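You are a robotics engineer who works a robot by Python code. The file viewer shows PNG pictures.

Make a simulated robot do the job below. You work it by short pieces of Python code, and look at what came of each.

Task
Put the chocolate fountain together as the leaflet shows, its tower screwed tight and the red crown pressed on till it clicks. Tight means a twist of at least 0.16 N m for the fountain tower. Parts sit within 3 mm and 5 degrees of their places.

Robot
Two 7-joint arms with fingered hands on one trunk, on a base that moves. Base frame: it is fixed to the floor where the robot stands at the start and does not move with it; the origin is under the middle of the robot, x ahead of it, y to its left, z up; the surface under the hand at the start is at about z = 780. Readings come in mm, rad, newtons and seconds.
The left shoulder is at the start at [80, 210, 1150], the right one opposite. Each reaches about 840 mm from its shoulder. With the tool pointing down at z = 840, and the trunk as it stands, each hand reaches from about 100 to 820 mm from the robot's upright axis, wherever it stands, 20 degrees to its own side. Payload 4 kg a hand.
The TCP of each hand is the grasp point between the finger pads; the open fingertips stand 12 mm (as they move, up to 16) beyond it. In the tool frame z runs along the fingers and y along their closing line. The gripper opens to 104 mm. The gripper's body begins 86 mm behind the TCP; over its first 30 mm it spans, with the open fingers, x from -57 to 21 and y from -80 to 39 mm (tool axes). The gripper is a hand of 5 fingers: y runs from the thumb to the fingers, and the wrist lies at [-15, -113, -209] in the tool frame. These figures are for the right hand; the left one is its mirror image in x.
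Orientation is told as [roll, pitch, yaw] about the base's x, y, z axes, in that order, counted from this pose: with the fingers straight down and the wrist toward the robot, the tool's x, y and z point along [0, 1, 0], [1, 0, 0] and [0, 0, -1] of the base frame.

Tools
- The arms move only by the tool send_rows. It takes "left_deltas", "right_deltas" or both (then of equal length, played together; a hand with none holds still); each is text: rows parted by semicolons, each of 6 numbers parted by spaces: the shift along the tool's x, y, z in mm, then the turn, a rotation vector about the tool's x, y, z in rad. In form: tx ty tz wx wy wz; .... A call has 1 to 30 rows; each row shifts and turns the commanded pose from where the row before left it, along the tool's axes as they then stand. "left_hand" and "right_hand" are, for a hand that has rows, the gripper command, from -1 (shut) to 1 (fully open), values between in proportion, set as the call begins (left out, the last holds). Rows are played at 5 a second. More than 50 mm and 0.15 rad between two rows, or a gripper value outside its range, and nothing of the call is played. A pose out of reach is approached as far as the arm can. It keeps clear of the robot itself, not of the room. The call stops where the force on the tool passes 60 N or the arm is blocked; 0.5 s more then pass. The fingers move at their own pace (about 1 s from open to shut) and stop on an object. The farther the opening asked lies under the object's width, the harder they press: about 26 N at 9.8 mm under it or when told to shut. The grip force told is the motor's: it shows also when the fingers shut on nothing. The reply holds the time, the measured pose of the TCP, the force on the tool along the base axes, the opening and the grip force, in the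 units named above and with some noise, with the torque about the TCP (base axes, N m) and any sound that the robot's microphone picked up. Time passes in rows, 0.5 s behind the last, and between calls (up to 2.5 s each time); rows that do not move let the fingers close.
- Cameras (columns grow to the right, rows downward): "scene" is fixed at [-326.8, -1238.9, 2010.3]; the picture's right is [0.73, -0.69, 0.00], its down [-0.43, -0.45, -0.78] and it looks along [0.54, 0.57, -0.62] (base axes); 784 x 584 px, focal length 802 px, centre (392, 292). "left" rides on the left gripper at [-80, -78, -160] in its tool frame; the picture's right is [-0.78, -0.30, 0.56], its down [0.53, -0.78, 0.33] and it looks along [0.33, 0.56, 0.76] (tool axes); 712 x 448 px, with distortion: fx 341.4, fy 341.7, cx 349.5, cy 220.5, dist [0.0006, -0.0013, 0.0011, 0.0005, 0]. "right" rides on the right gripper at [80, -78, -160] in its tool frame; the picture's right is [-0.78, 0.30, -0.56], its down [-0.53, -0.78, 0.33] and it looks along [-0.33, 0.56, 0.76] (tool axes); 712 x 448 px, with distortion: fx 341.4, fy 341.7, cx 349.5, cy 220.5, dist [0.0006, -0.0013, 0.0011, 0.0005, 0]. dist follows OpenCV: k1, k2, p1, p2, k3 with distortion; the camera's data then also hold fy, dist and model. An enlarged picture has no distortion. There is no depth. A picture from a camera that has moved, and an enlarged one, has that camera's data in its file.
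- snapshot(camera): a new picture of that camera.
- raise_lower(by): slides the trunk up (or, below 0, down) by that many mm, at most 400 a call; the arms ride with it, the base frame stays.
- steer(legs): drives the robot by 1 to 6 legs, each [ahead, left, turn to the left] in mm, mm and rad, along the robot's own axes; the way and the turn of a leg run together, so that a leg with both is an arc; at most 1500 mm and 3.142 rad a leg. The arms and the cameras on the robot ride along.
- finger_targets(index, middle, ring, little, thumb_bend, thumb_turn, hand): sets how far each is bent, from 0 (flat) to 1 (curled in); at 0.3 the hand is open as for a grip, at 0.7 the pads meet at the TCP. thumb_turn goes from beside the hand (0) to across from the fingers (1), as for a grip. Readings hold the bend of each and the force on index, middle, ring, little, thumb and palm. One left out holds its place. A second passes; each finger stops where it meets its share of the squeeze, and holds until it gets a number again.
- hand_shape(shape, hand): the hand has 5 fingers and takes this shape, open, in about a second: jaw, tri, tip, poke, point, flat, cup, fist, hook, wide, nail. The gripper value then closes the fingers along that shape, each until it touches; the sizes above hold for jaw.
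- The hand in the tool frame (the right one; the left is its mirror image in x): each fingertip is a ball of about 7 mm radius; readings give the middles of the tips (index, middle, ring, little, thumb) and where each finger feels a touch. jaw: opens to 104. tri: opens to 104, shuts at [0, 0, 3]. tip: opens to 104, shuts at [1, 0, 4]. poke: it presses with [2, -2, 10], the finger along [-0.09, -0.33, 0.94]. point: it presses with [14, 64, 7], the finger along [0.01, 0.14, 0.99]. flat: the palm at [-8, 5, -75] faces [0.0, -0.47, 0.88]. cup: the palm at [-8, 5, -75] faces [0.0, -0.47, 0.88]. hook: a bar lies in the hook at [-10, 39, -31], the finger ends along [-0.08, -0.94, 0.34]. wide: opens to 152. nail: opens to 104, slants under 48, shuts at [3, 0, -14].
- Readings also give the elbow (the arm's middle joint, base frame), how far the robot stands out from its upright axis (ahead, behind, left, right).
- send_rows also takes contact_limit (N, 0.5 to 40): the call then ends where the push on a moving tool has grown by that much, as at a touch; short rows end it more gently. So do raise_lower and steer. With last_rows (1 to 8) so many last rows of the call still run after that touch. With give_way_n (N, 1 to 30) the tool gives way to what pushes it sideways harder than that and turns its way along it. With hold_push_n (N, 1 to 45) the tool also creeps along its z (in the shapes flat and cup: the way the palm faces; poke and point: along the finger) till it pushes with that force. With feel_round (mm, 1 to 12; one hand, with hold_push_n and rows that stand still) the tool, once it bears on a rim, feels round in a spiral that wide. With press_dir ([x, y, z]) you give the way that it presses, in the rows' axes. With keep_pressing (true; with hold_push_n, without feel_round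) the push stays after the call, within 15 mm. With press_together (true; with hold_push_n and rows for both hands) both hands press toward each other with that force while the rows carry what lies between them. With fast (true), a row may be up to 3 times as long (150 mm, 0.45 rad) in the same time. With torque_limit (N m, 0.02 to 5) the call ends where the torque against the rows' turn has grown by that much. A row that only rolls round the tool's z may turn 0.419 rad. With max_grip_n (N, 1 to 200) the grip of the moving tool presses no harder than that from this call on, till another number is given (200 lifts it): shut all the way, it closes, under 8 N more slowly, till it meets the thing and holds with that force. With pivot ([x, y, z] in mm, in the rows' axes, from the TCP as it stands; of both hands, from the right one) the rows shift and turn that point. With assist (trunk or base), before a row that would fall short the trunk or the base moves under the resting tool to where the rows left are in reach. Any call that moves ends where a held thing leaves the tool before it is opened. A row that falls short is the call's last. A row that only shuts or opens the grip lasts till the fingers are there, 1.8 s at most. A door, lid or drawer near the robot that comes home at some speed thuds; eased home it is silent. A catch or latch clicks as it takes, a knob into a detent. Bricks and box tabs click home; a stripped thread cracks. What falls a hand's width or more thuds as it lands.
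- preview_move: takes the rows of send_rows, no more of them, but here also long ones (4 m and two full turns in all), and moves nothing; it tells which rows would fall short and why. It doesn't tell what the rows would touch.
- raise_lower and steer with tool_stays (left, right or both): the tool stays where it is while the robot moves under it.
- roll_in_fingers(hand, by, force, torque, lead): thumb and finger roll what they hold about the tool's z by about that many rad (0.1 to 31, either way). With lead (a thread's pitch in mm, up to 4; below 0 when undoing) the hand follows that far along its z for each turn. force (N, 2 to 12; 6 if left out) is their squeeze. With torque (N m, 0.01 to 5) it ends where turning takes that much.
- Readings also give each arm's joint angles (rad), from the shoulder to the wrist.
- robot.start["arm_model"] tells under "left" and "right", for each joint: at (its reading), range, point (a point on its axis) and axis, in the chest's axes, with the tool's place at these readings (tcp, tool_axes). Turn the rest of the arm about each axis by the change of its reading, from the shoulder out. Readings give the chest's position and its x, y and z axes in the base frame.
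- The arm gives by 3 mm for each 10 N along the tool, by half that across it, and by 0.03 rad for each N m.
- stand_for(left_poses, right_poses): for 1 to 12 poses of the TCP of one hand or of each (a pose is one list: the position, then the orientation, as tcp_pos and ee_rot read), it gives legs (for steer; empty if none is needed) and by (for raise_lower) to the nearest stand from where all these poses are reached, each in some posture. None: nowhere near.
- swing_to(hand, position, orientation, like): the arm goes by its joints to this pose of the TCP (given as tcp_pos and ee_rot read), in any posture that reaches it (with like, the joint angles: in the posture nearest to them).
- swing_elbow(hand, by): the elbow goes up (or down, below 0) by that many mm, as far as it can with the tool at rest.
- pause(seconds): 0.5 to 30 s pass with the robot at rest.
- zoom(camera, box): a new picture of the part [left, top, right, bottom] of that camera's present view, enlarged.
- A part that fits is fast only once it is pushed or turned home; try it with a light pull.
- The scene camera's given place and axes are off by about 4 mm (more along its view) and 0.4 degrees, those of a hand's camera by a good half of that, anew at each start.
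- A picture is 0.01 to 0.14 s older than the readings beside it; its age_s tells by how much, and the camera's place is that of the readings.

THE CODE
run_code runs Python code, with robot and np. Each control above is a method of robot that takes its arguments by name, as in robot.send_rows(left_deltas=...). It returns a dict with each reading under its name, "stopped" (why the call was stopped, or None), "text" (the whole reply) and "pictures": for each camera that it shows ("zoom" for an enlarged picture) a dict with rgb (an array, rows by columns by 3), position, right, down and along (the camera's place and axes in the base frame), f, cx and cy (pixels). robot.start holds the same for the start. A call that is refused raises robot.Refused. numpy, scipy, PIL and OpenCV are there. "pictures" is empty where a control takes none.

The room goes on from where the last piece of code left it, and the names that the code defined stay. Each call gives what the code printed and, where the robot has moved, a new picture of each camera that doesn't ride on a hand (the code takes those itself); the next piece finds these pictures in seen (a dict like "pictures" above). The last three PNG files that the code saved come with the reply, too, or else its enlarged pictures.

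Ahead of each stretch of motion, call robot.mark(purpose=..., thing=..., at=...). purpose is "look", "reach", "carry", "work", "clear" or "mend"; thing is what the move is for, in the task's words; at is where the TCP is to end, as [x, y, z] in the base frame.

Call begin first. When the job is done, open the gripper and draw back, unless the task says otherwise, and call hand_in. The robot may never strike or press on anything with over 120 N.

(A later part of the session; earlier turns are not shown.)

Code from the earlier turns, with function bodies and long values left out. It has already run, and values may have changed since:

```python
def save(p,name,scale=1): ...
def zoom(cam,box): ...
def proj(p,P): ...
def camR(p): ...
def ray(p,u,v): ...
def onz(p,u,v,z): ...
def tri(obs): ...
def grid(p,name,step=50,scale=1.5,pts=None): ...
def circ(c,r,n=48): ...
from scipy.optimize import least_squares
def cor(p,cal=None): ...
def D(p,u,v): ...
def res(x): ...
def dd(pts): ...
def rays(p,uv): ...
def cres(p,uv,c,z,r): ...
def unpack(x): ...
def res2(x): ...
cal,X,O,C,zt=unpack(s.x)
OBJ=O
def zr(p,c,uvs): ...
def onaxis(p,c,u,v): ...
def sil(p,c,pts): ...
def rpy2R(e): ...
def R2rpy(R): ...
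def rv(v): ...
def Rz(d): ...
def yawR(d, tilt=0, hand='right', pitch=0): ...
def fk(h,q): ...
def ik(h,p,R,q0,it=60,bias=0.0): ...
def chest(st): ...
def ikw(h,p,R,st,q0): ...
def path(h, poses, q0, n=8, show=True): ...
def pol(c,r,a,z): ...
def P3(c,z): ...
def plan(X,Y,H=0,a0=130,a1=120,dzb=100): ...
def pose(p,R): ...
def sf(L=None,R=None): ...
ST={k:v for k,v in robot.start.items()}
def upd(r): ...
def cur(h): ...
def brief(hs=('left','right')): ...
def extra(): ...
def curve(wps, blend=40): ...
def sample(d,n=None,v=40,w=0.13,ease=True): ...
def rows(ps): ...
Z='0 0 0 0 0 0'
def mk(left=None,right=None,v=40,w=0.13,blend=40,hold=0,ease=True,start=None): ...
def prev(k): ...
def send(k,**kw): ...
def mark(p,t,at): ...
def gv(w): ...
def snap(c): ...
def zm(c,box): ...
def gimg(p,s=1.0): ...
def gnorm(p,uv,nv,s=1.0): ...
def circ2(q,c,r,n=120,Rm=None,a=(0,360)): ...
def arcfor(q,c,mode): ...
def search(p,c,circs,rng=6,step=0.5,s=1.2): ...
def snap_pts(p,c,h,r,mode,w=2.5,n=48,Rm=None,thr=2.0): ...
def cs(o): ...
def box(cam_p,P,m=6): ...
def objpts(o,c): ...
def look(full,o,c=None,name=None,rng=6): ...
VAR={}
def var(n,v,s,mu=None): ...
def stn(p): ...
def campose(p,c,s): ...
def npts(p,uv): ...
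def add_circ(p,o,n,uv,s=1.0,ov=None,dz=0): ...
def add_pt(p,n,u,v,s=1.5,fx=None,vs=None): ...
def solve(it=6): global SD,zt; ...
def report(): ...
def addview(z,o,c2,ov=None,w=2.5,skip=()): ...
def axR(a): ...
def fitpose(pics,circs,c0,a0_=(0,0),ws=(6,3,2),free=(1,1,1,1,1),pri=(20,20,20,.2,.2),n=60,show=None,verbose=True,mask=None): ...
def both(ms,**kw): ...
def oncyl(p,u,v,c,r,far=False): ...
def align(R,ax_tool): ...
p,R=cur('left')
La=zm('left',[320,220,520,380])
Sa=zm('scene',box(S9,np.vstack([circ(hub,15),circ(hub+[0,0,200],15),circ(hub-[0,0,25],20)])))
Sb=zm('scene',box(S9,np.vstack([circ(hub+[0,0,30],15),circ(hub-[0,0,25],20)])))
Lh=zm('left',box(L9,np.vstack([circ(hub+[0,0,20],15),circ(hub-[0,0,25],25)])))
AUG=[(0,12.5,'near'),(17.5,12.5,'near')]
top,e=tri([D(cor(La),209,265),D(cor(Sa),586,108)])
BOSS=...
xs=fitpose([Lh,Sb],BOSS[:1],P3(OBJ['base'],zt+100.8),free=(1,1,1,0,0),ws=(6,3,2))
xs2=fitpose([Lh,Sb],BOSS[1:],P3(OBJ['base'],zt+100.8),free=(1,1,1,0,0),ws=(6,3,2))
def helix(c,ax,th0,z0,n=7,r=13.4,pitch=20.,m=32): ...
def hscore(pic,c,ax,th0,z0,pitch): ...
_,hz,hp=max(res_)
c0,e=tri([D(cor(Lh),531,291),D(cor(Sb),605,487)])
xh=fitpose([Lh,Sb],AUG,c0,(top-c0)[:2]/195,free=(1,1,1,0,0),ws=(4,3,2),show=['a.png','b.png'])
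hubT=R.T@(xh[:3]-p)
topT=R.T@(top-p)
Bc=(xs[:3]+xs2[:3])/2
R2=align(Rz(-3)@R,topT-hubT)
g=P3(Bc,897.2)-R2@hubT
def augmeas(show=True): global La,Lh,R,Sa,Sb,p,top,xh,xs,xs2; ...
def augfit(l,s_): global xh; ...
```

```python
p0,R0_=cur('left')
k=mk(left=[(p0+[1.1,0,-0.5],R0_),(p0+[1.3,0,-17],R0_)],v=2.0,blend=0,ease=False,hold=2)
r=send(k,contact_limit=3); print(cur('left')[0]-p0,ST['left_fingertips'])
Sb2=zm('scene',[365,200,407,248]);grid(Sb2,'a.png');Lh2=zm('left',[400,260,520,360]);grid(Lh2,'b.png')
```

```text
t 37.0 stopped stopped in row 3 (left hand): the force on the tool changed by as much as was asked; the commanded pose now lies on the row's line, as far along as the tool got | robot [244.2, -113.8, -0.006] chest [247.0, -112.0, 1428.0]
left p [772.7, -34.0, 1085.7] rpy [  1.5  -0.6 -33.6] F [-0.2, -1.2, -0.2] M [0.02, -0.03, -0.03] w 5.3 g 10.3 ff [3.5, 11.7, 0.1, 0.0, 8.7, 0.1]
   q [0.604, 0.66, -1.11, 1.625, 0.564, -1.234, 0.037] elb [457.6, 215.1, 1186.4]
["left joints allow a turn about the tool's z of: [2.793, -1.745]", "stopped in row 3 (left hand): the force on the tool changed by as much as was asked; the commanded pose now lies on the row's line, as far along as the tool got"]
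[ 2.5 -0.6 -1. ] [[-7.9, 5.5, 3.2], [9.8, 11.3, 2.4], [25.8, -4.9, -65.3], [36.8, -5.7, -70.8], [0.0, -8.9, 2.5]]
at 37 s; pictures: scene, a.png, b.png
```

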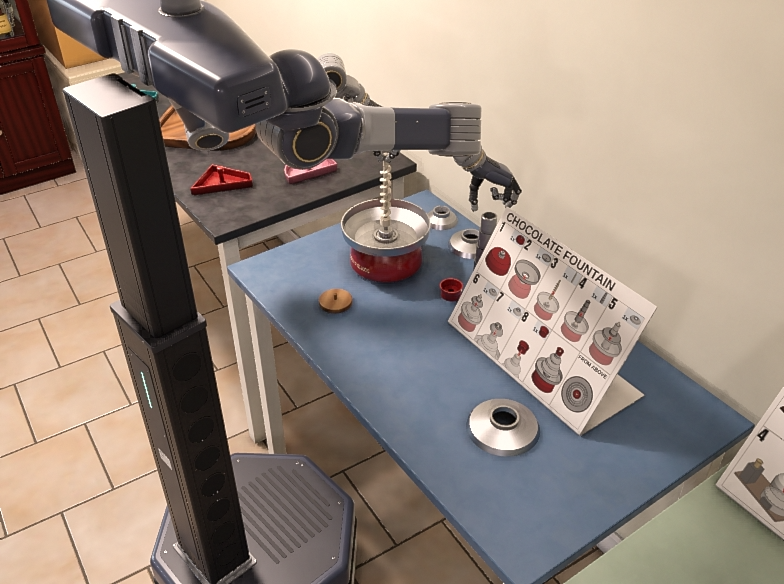

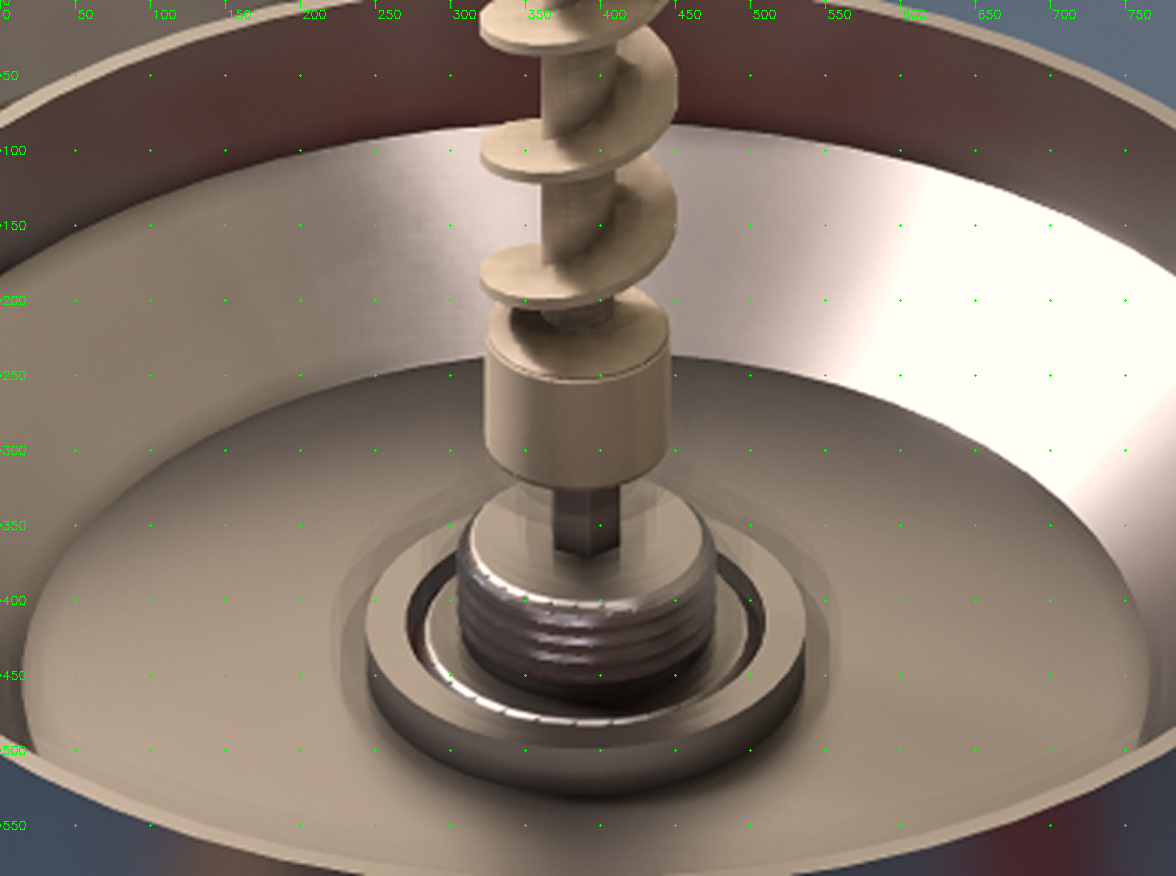

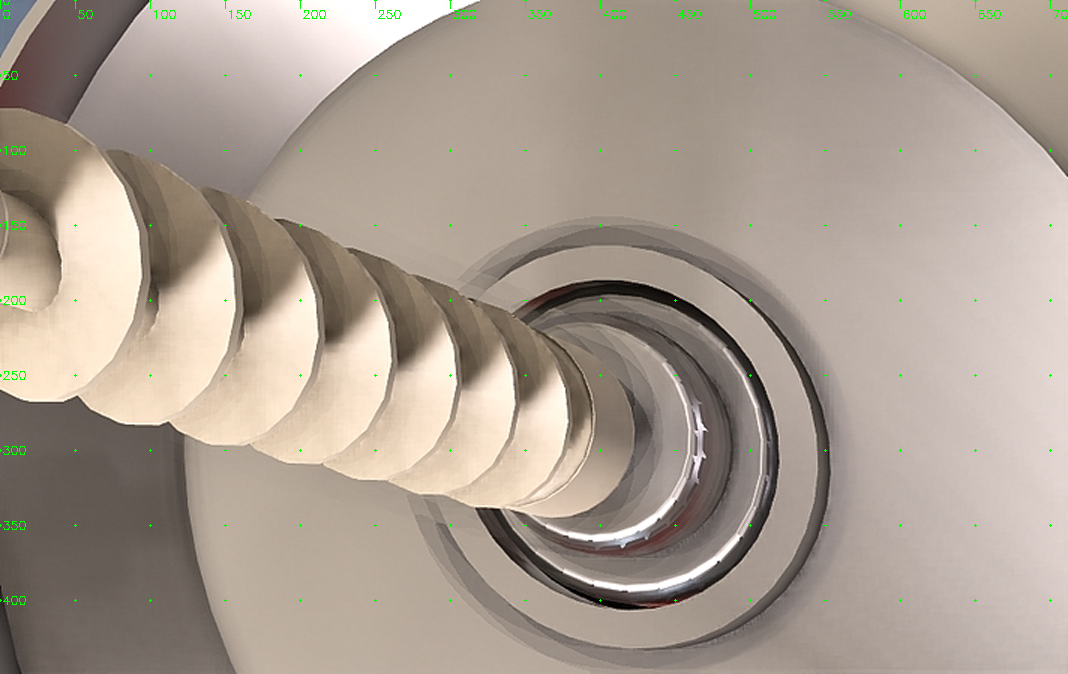

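```python
p,R=cur('left');Lh,Sb=Lh2,Sb2;top=p+R@topT
xs=fitpose([Lh,Sb],BOSS[:1],P3(OBJ['base'],zt+100.8),free=(1,1,1,0,0),ws=(6,3,2))
xs2=fitpose([Lh,Sb],BOSS[1:],P3(OBJ['base'],zt+100.8),free=(1,1,1,0,0),ws=(6,3,2))
augfit((553,434),(577,438))
La=zm('left',[320,220,420,320]);grid(La,'c.png')
Sa=zm('scene',[360,140,410,245])
sc=[(round(hscore(Sa,xh[:3],(top-xh[:3])[:2]/195,np.radians(a),hz,hp),2),a) for a in range(-20,110,3)];print(sorted(sc)[-5:]); print(top)
```

```text
fit c [773.7 -32.5 879.7] tilt deg [-0.  0.] n 112 med 0.55
fit c [774.4 -31.8 879.9] tilt deg [0. 0.] n 236 med 0.31
fit c [774.  -31.  895.6] tilt deg [ 0.19 -0.46] n 207 med 0.46
hub in tool [ -1.87438273  -2.45785671 190.1307618 ] to boss [ -0.32089946  -1.50323417 -15.86716902] [  0.39884831  -0.85431255 -15.67891993]
[(np.float64(4.46), 52), (np.float64(4.59), 64), (np.float64(4.71), 55), (np.float64(4.79), 61), (np.float64(4.82), 58)]
[ 773.9152931   -32.43766542 1090.47405681]
at 37 s; pictures: a.png, b.png, c.png
```

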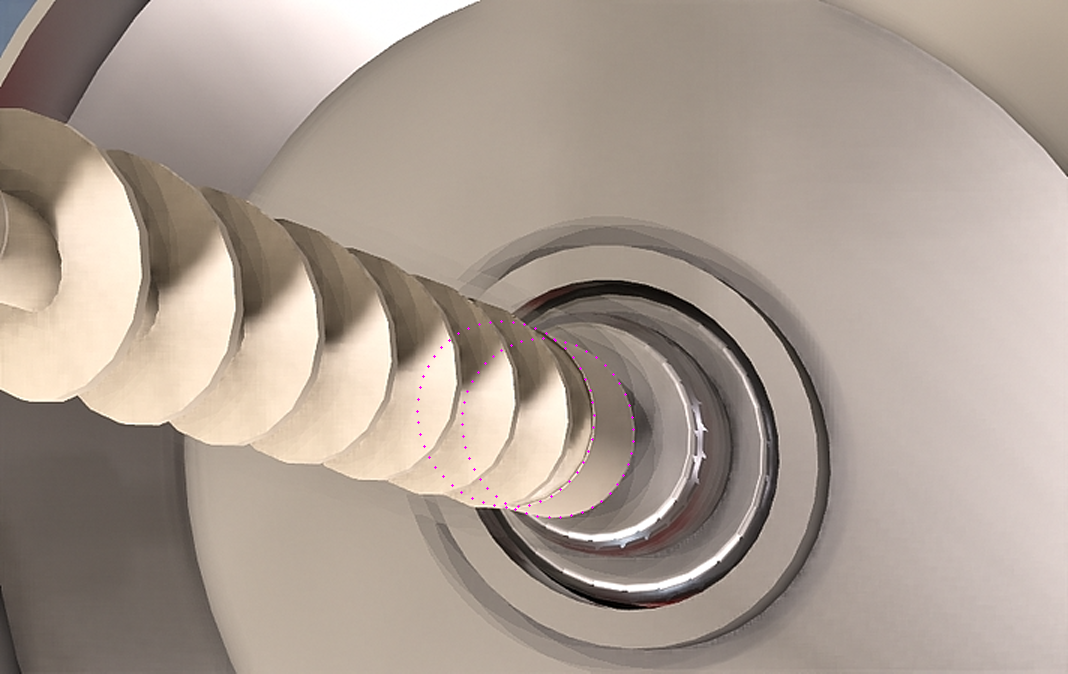

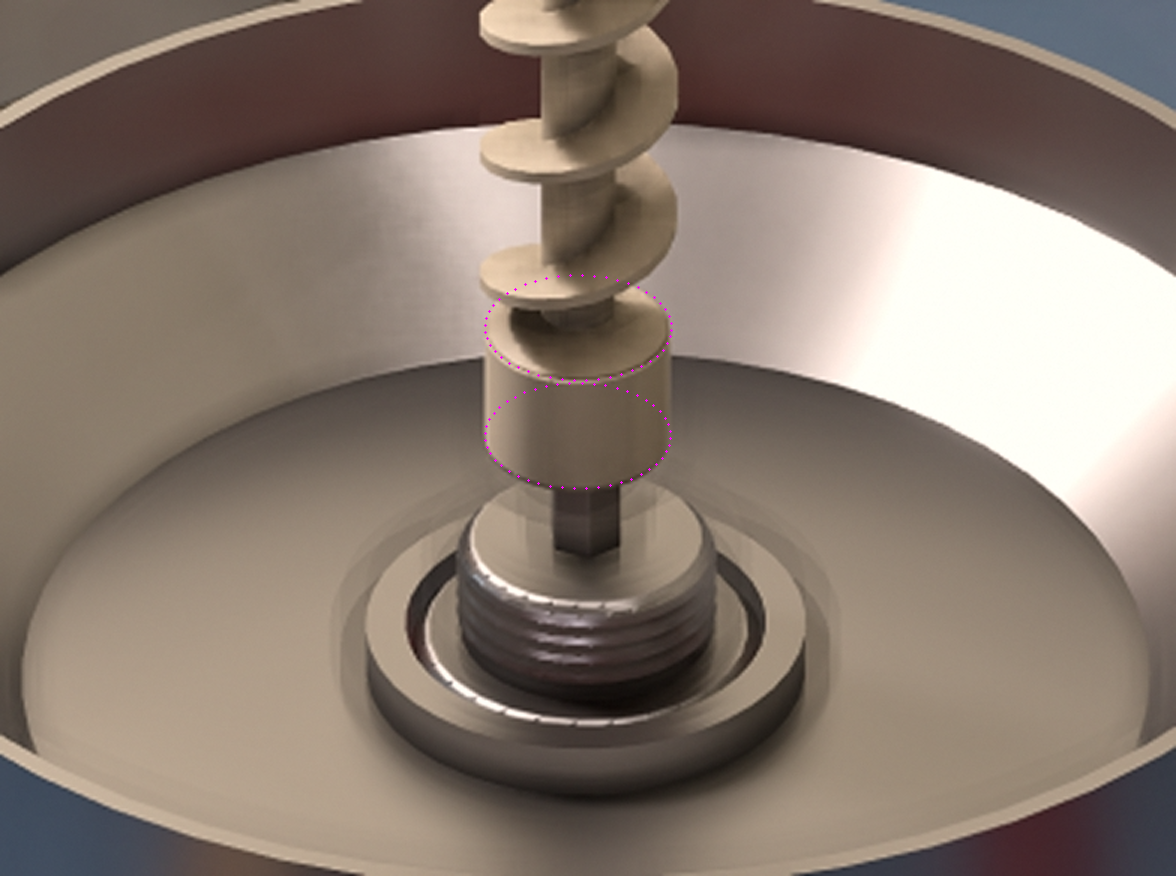

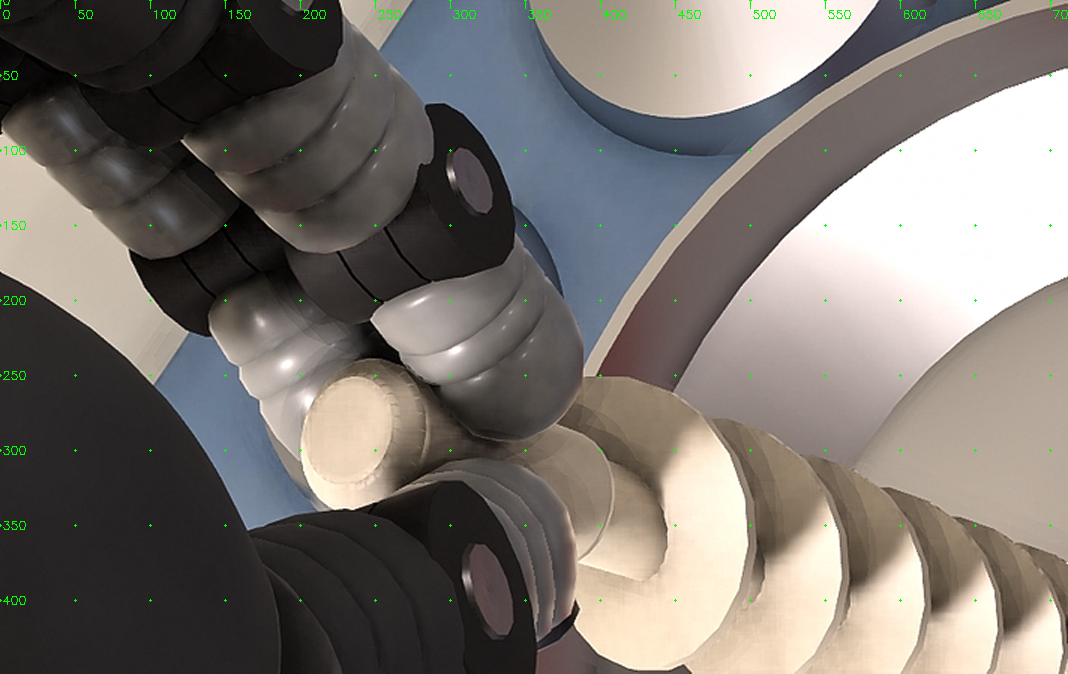

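```python
mark('work','auger',[773,-34,1071])
hubT=np.array([-2.6,-2.4,190.3])
p,R=cur('left'); ax=p+R@topT
Rn=Rz(-5)@R; g=ax+Rz(-5)@(p-ax)+[0.3,-0.6,2.0]
r=send(mk(left=[(p+[0,0,1.5],R),(g,Rn)],v=2,w=.05,blend=0,ease=False))
def augpics():
    global p,R,xs,xs2,Lh,Sb,top
    p,R=cur('left');top=p+R@topT
    Sb=zm('scene',[365,200,407,248]);Lh=zm('left',[410,270,510,350])
    xs=fitpose([Lh,Sb],BOSS[:1],P3(OBJ['base'],zt+100.8),free=(1,1,1,0,0),ws=(6,3,2))
    xs2=fitpose([Lh,Sb],BOSS[1:],P3(OBJ['base'],zt+100.8),free=(1,1,1,0,0),ws=(6,3,2))
    grid(Lh,'a.png');grid(Sb,'b.png')
augpics()
```

```text
t 38.7 stopped None | robot [244.2, -113.8, -0.006] chest [246.7, -112.1, 1428.0]
left p [770.8, -34.0, 1085.6] rpy [  1.3  -0.9 -39. ] F [0.1, -0.4, -0.7] M [0.03, -0.01, -0.02] w 4.9 g 10.4 ff [2.7, 11.7, 0.0, 0.0, 9.0, 0.1]
   q [0.62, 0.674, -1.11, 1.607, 0.653, -1.218, -0.08] elb [459.2, 216.1, 1188.3]
["left joints allow a turn about the tool's z of: [2.793, -1.745]"]
fit c [772.8 -33.1 880.4] tilt deg [-0.  0.] n 106 med 0.58
fit c [773.8 -32.5 880.5] tilt deg [0. 0.] n 150 med 0.32
at 39 s; pictures: scene, a.png, b.png
```

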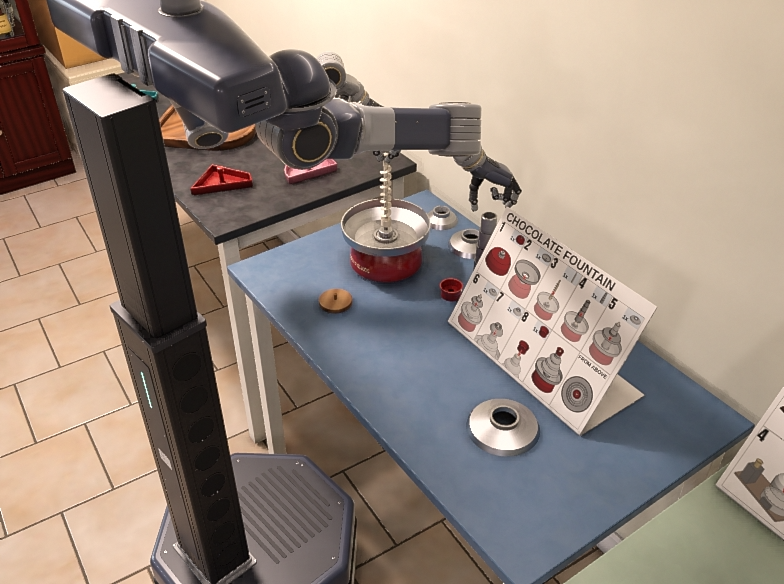

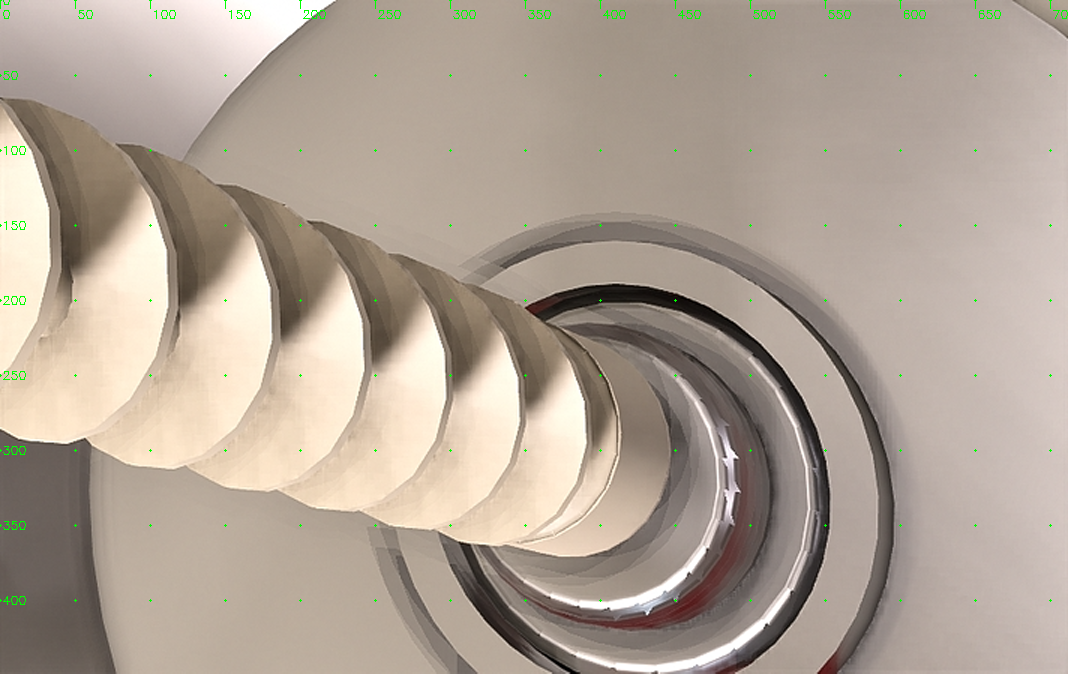

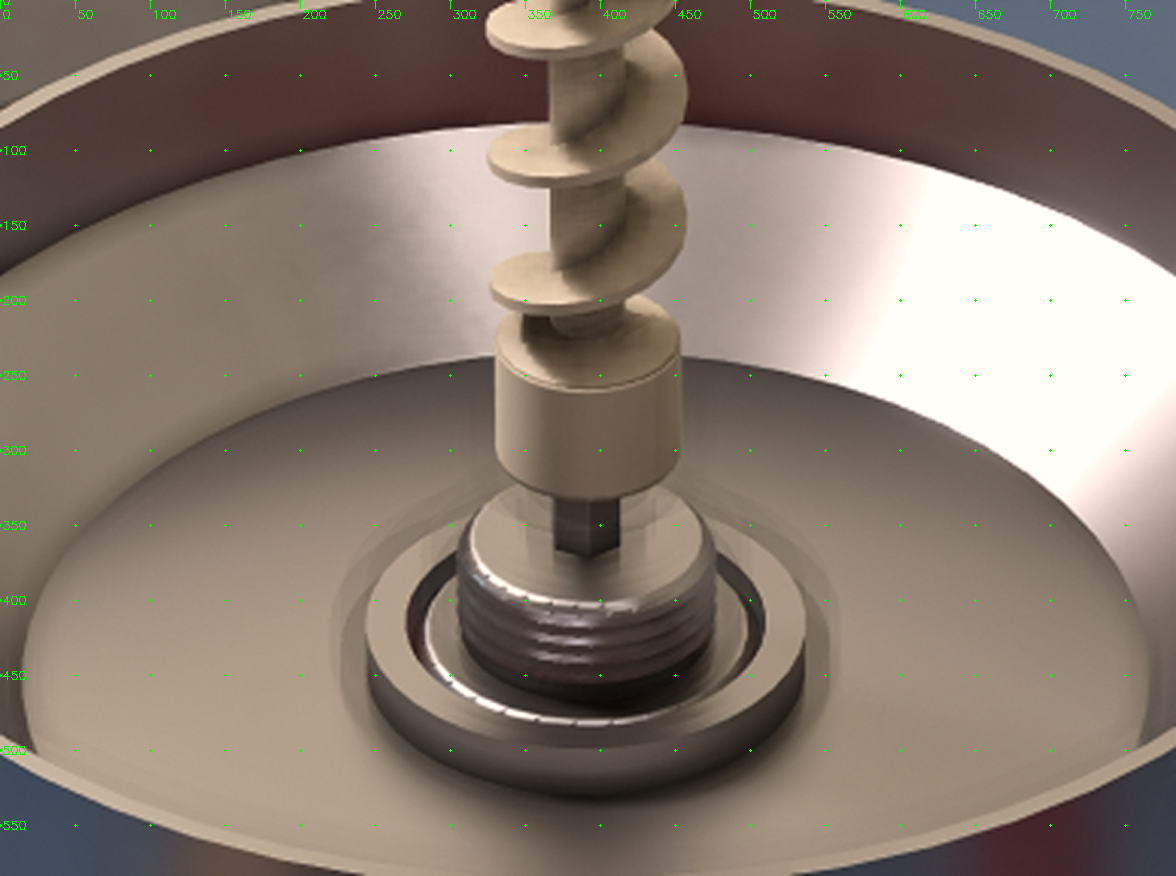

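```python
augfit((565,452),(588,448))
```

```text
fit c [772.5 -34.8 896.1] tilt deg [-0.07  0.7 ] n 170 med 0.8
hub in tool [ -3.67233373  -0.99169389 189.42394953] to boss [  0.22180328   1.65174466 -15.7911952 ] [  1.2840348    2.2874822  -15.60017379]
at 39 s; pictures: a.png, b.png
```

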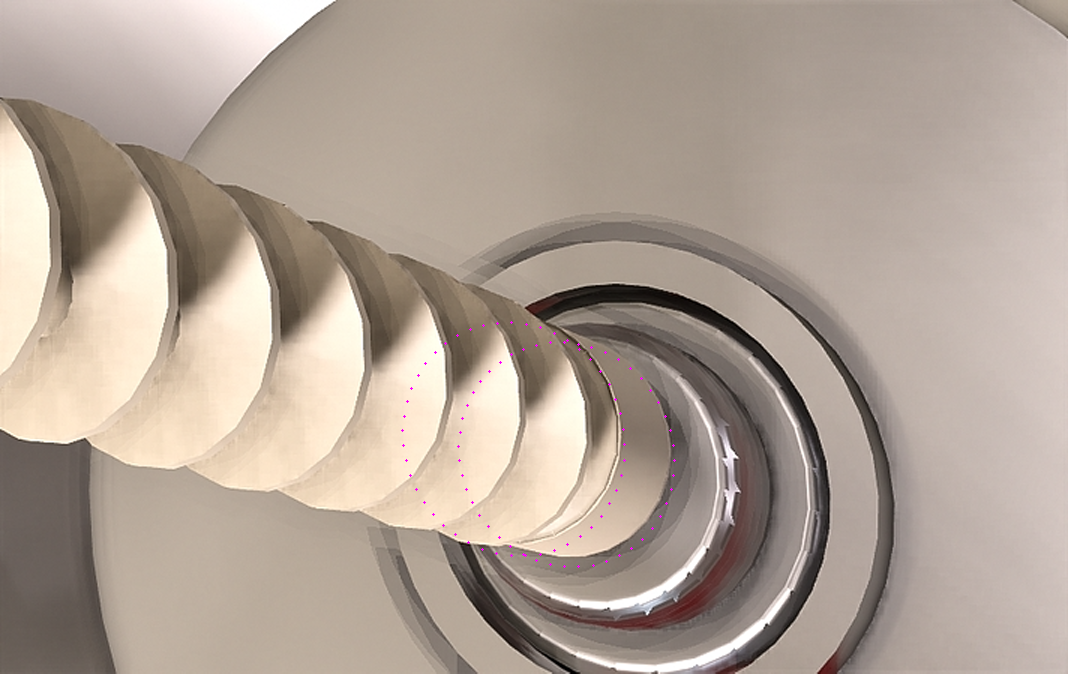

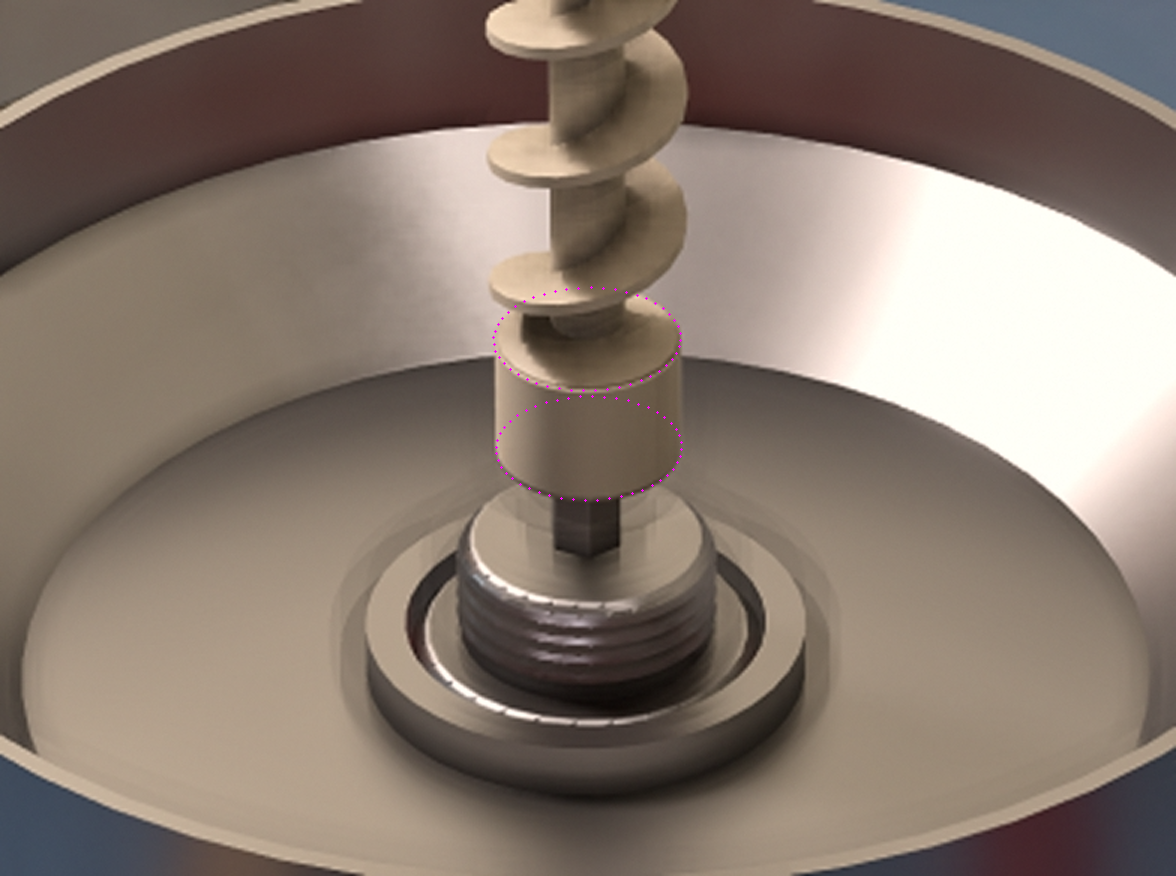

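```python
BC=np.array([*VAR['o_bowl2'][:2],zt+VAR['o_bowl2'][2]])
def relock(p,c,circs,ws=(8,4,2),mask=None):
    # shift the picture's principal point so that known circles match
    p=dict(p)
    for w in ws:
        q=cor(p);obs=[(snap_pts(p,c,h,r,m,w,90),h,r) for h,r,m in circs]
        obs=[(uv if mask is None else uv[mask(uv)],h,r) for uv,h,r in obs if len(uv)]
        f=lambda d:np.concatenate([cres(q,uv-d,c,c[2]+h,r) for uv,h,r in obs])
        s=least_squares(f,[0.,0.],loss='cauchy',f_scale=.7); p['cx']+=s.x[0];p['cy']+=s.x[1]
    return p
HUBC=[(11.6,30.0,'all'),(11.6,24.4,'far')]
def augfit2(l,s_):
    global xh,Lh,Sb
    L_,S_=relock(Lh,BC,[(11.6,30.0,'all'),(11.6,24.4,'near')]),relock(Sb,BC,[(11.6,30.0,'all'),(11.6,24.4,'all'),(3.9,76.9,'far')])
    print('shift',L_['cx']-Lh['cx'],L_['cy']-Lh['cy'],S_['cx']-Sb['cx'],S_['cy']-Sb['cy'])
    Lh,Sb=L_,S_
    print('boss',fitpose([Lh,Sb],BOSS[:1],P3(OBJ['base'],zt+100.8),free=(1,1,1,0,0),ws=(4,3,2),verbose=False)[:3])
    c0,e=tri([D(cor(Lh),*l),D(cor(Sb),*s_)]);print(c0,e)
    xh=fitpose([Lh,Sb],[(0,12.5,'near'),(17.3,12.5,'near')],c0,(top-c0)[:2]/195,free=(1,1,1,0,0),ws=(4,3,2),show=['a.png','b.png'])
    print('hub in tool',R.T@(xh[:3]-p))
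augfit2((564,444),(588,447))
```

```text
shift -1.1000585730516832 -6.137790355445929 -0.6125499036203905 0.1425776946316546
boss [773.74724565 -32.6714207  879.88724478]
[772.37095264 -34.88775827 896.39369047] [0.1, 0.1]
fit c [772.9 -34.7 896. ] tilt deg [-0.06  0.69] n 224 med 0.56
hub in tool [ -3.35921431  -0.77586477 189.61777031]
at 39 s; pictures: a.png, b.png
```

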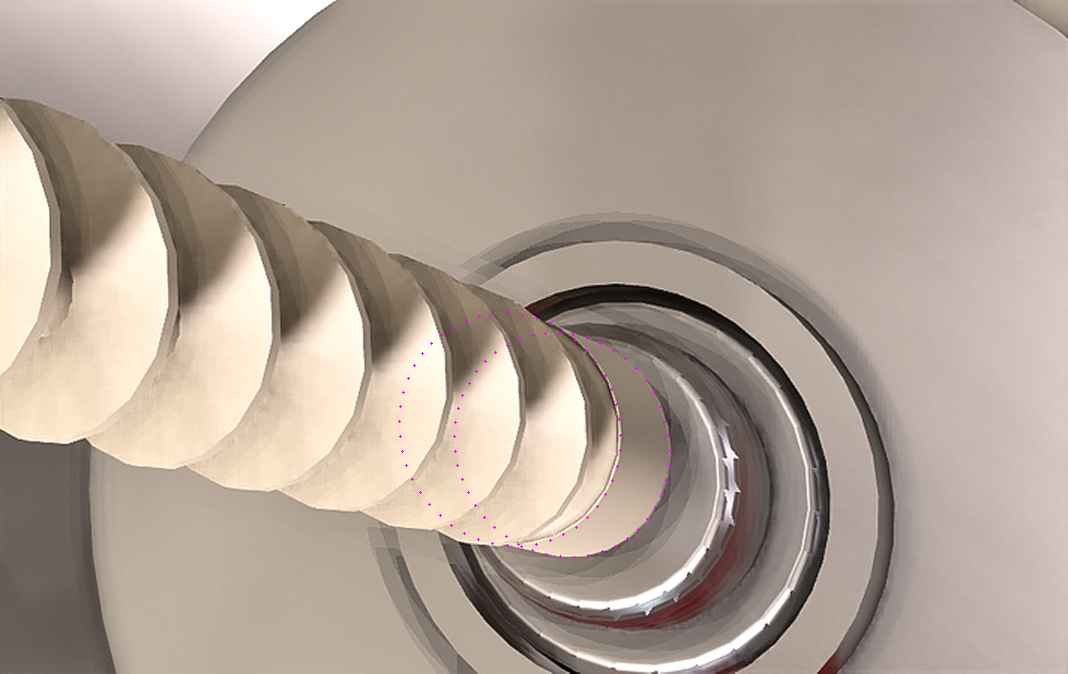

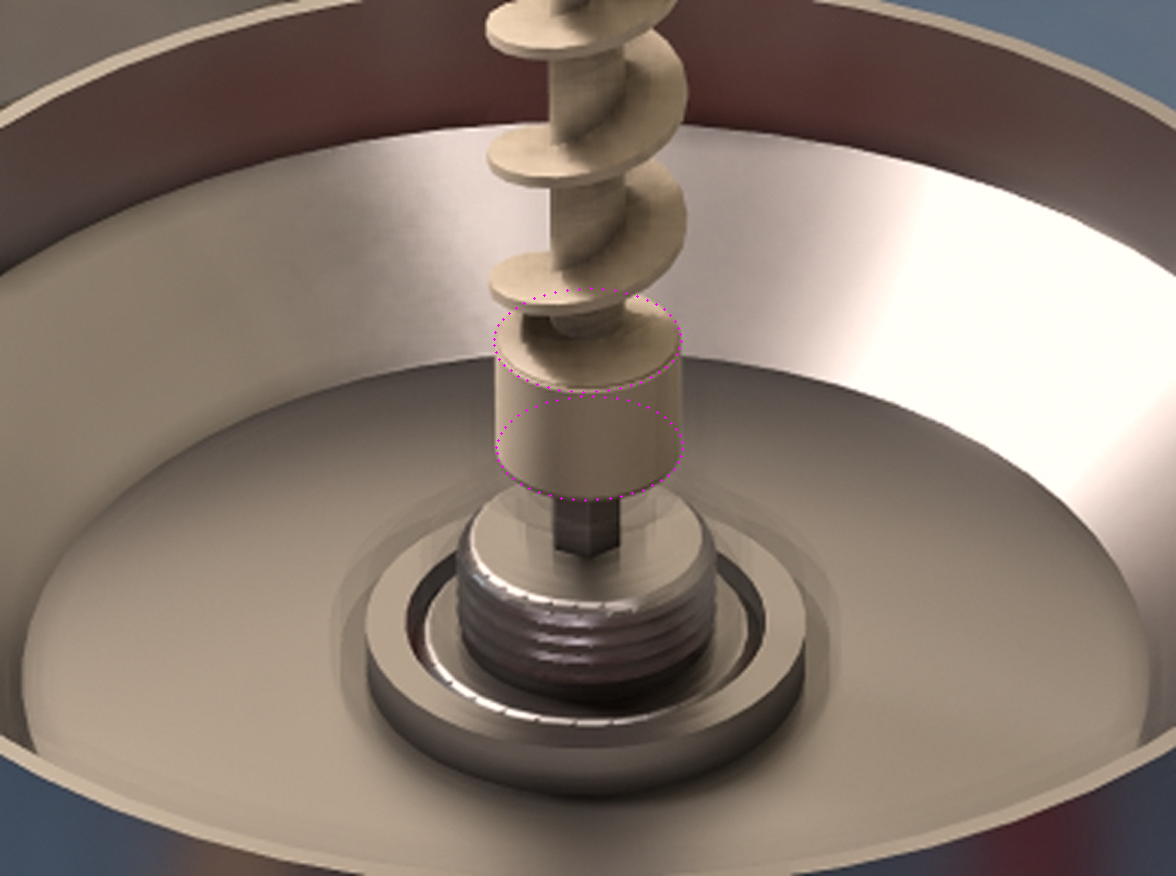

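```python
p,R=cur('left')
r=send(mk(left=[(p+[0.9,2.05,0.4],R)],v=3,ease=False))
def augauto():
    global xh,Lh,Sb
    augpics()
    Lh,Sb=relock(Lh,BC,[(11.6,30.0,'all'),(11.6,24.4,'near')],ws=(10,6,3,2)),relock(Sb,BC,[(11.6,30.0,'all'),(11.6,24.4,'all'),(3.9,76.9,'far')])
    print('boss',fitpose([Lh,Sb],BOSS[:1],P3(OBJ['base'],zt+100.8),free=(1,1,1,0,0),ws=(4,3,2),verbose=False)[:3])
    # the hub stays put in the hand camera's picture
    c0=onz(cor(Lh),*HUV,zguess)
    xh=fitpose([Lh,Sb],[(0,12.5,'near'),(17.3,12.5,'near')],c0,(top-c0)[:2]/195,free=(1,1,1,0,0),ws=(6,4,3,2),show=['a.png','b.png'])
HUV=proj(cor(Lh),xh[:3])[0];zguess=896.3
augauto()
```

```text
t 39.4 stopped None | robot [244.2, -113.8, -0.006] chest [246.7, -112.0, 1428.0]
left p [774.7, -32.3, 1087.7] rpy [  1.3  -0.9 -39. ] F [-1.3, -0.6, -0.5] M [0.01, 0.03, 0.01] w 4.9 g 10.3 ff [3.0, 11.5, 0.0, 0.1, 8.9, 0.0]
   q [0.621, 0.679, -1.105, 1.604, 0.66, -1.218, -0.087] elb [458.5, 217.3, 1190.4]
["left joints allow a turn about the tool's z of: [2.793, -1.745]"]
fit c [774.  -31.9 879.2] tilt deg [-0.  0.] n 97 med 0.46
fit c [773.8 -32.6 880.6] tilt deg [0. 0.] n 139 med 0.31
boss [773.76787016 -32.62751055 879.7837408 ]
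fit c [775.3 -33.  895.4] tilt deg [0.4 0.5] n 221 med 0.52
at 39 s; pictures: scene, a.png, b.png
```

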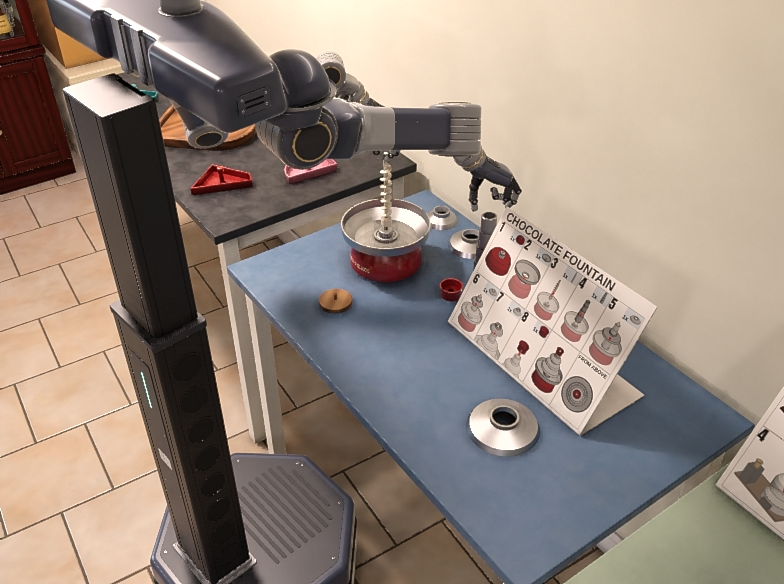

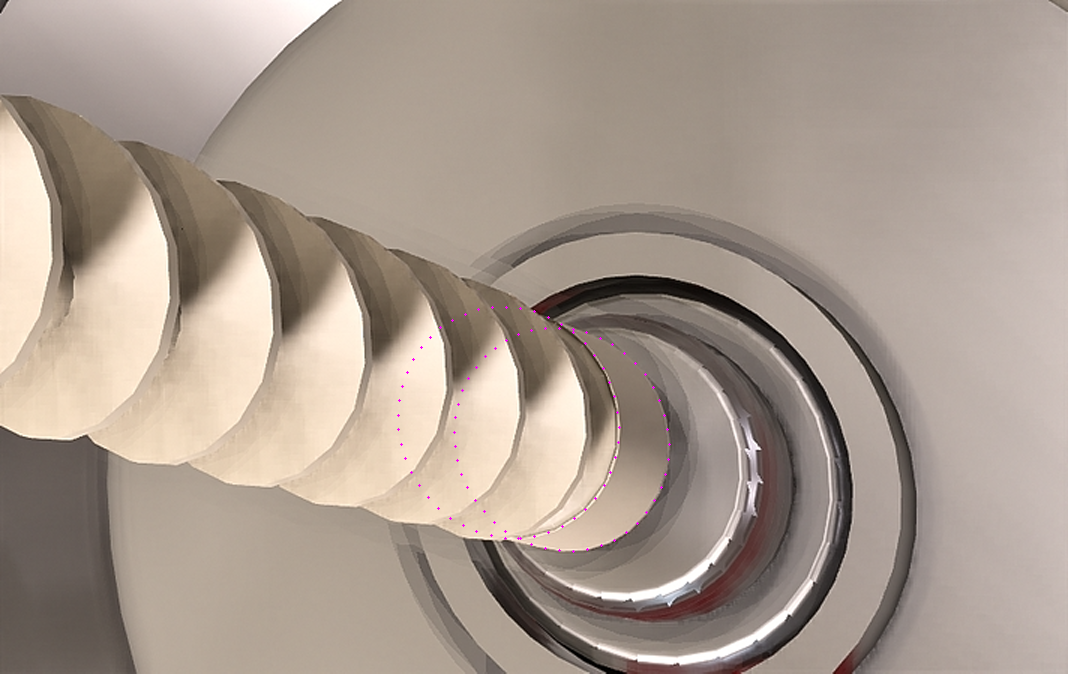

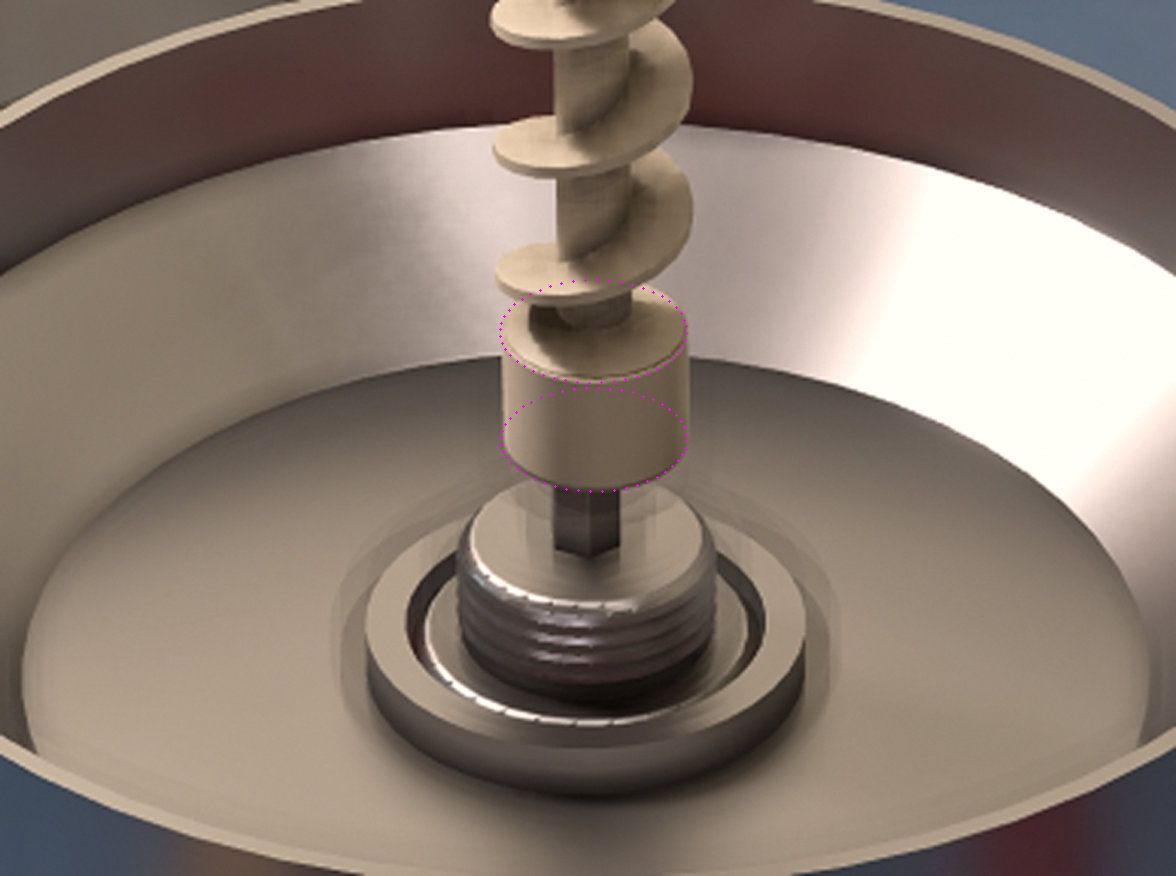

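```python
p0,R=cur('left'); s_=R.T@np.array([-1.0,0.3,0])
rw='%.2f %.2f 0 0 0 -0.07; 0 0 0 0 0 -0.05; 0 0 0 0 0 0.12; 0 0 0 0 0 0.12; 0 0 0 0 0 -0.12; '%(s_[0],s_[1])+'; '.join([Z]*4)
r=send({'left_deltas':rw},hold_push_n=3,pivot=[2.0,0.3,0]); print(cur('left')[0]-p0,ST['left_fingertips'])
Sb=zm('scene',[365,200,407,248]);Lh=zm('left',[320,220,520,380]);grid(Lh,'a.png');grid(Sb,'b.png')
```

```text
t 41.5 stopped None | robot [244.2, -113.8, -0.006] chest [244.8, -111.7, 1428.1]
left p [773.0, -31.7, 1080.5] rpy [  1.5  -0.7 -38.8] F [-0.7, -0.5, 2.8] M [-0.02, -0.03, 0.02] w 4.9 g 12.0 ff [3.7, 14.6, 0.1, 0.0, 12.1, 0.1]
   q [0.623, 0.66, -1.105, 1.599, 0.642, -1.21, -0.099] elb [458.3, 215.8, 1182.5]
["left joints allow a turn about the tool's z of: [2.793, -1.92]"]
[-1.7  0.6 -7.2] [[-9.7, 4.9, 2.9], [7.5, 11.6, 4.3], [25.8, -4.9, -65.3], [36.8, -5.7, -70.8], [-1.6, -9.5, 3.2]]
at 42 s; pictures: scene, a.png, b.png
```

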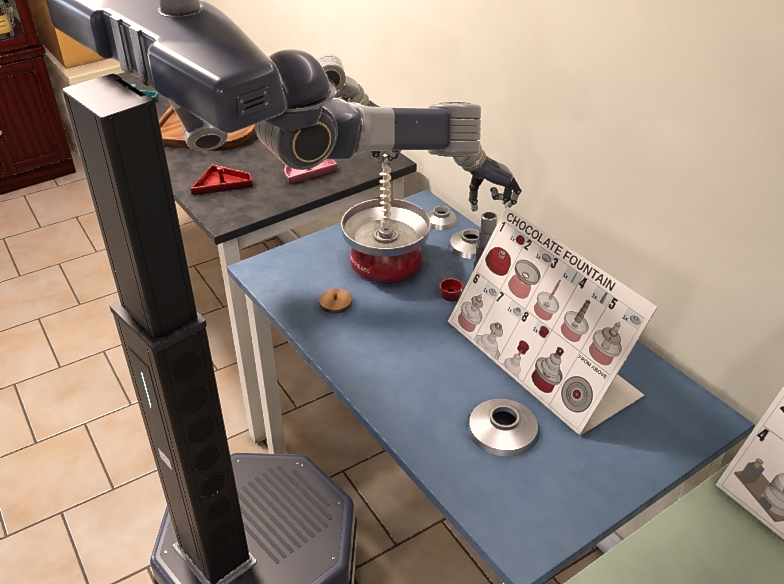

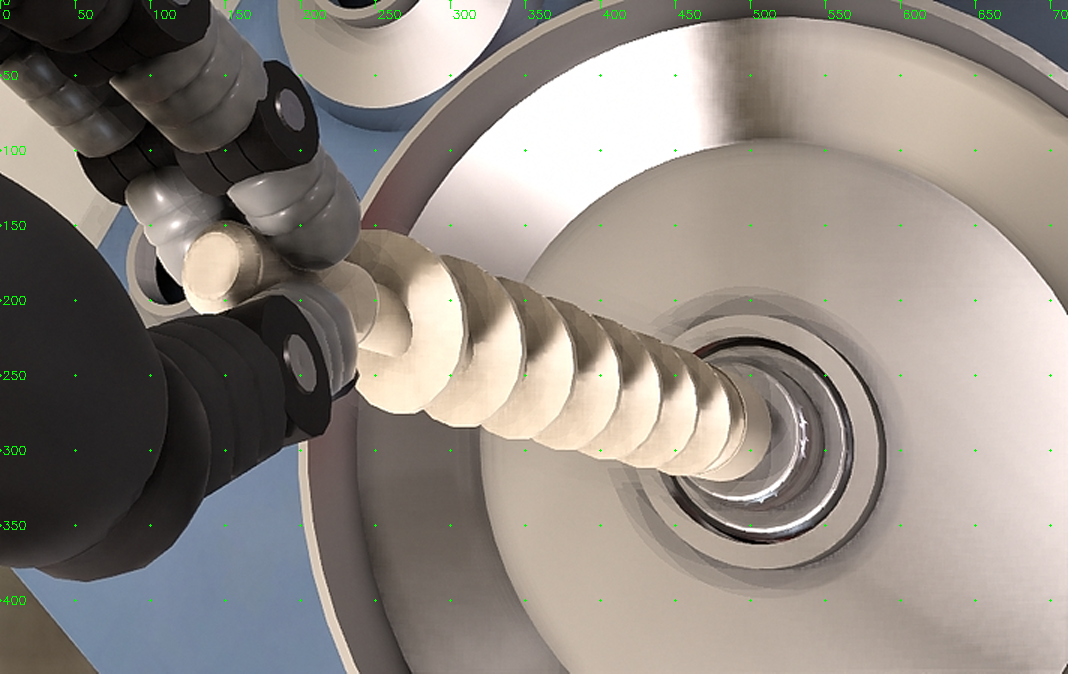

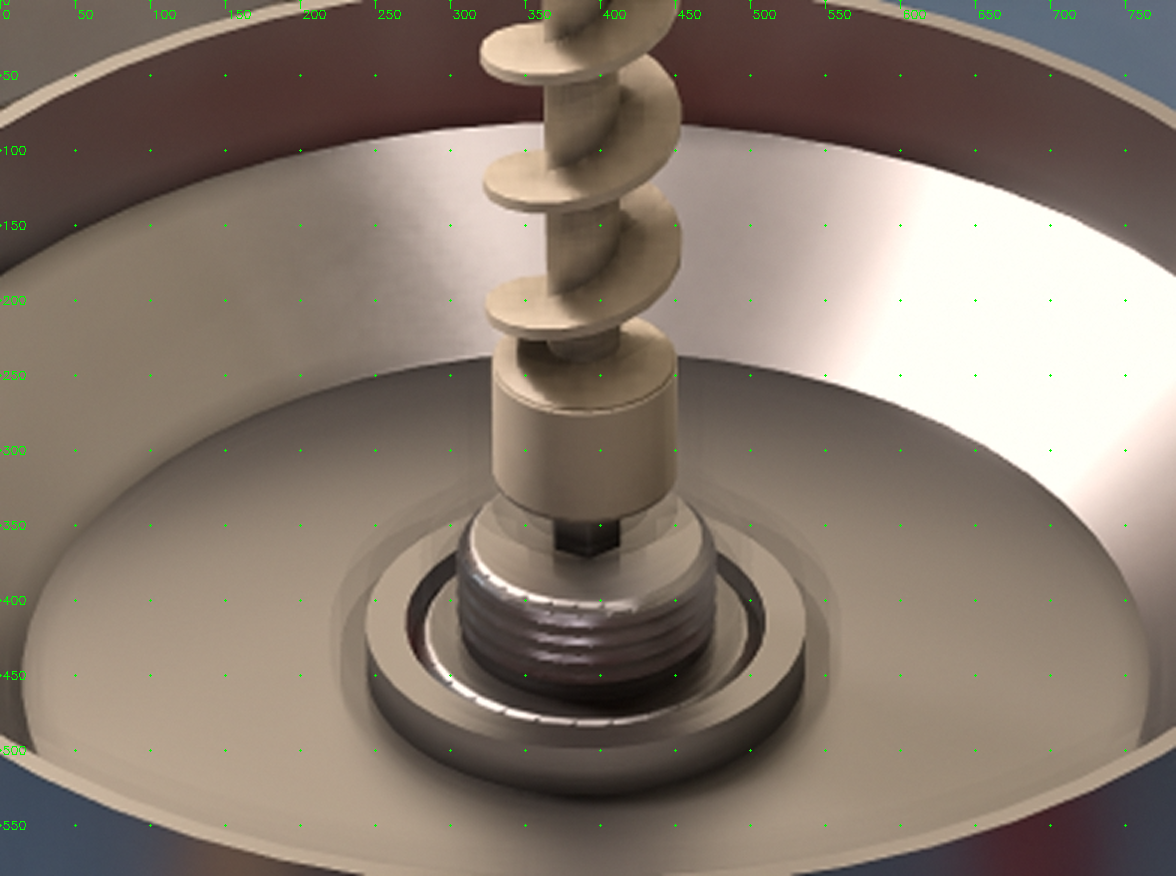

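```python
p0,R=cur('left')
rw='; '.join(['0 0 0 0 0 -0.075']*7+[Z]*4)
r=send({'left_deltas':rw},hold_push_n=3,pivot=[1.5,0.5,0]); print(cur('left')[0]-p0,ST['left_fingertips'])
Sb=zm('scene',[365,200,407,248]);Lh=zm('left',[320,220,520,380]);grid(Lh,'a.png');grid(Sb,'b.png')
```

```text
t 44.0 stopped None | robot [244.2, -113.8, -0.006] chest [245.3, -111.8, 1428.0]
left p [773.0, -31.6, 1072.5] rpy [ 0.9 -1.4 -8.9] F [-0.2, 0.2, -0.3] M [0.02, 0.01, -0.01] w 4.9 g 12.4 ff [3.8, 13.9, 0.0, 0.0, 11.2, 0.0]
   q [0.485, 0.543, -1.061, 1.658, 0.154, -1.321, 0.51] elb [444.0, 182.6, 1167.9]
["left joints allow a turn about the tool's z of: [3.142, -1.396]"]
[ 0.   0.1 -8. ] [[-9.4, 6.4, 2.8], [7.1, 11.4, 4.4], [25.8, -4.9, -65.3], [36.8, -5.7, -70.8], [-1.6, -9.5, 3.2]]
at 44 s; pictures: scene, a.png, b.png
```

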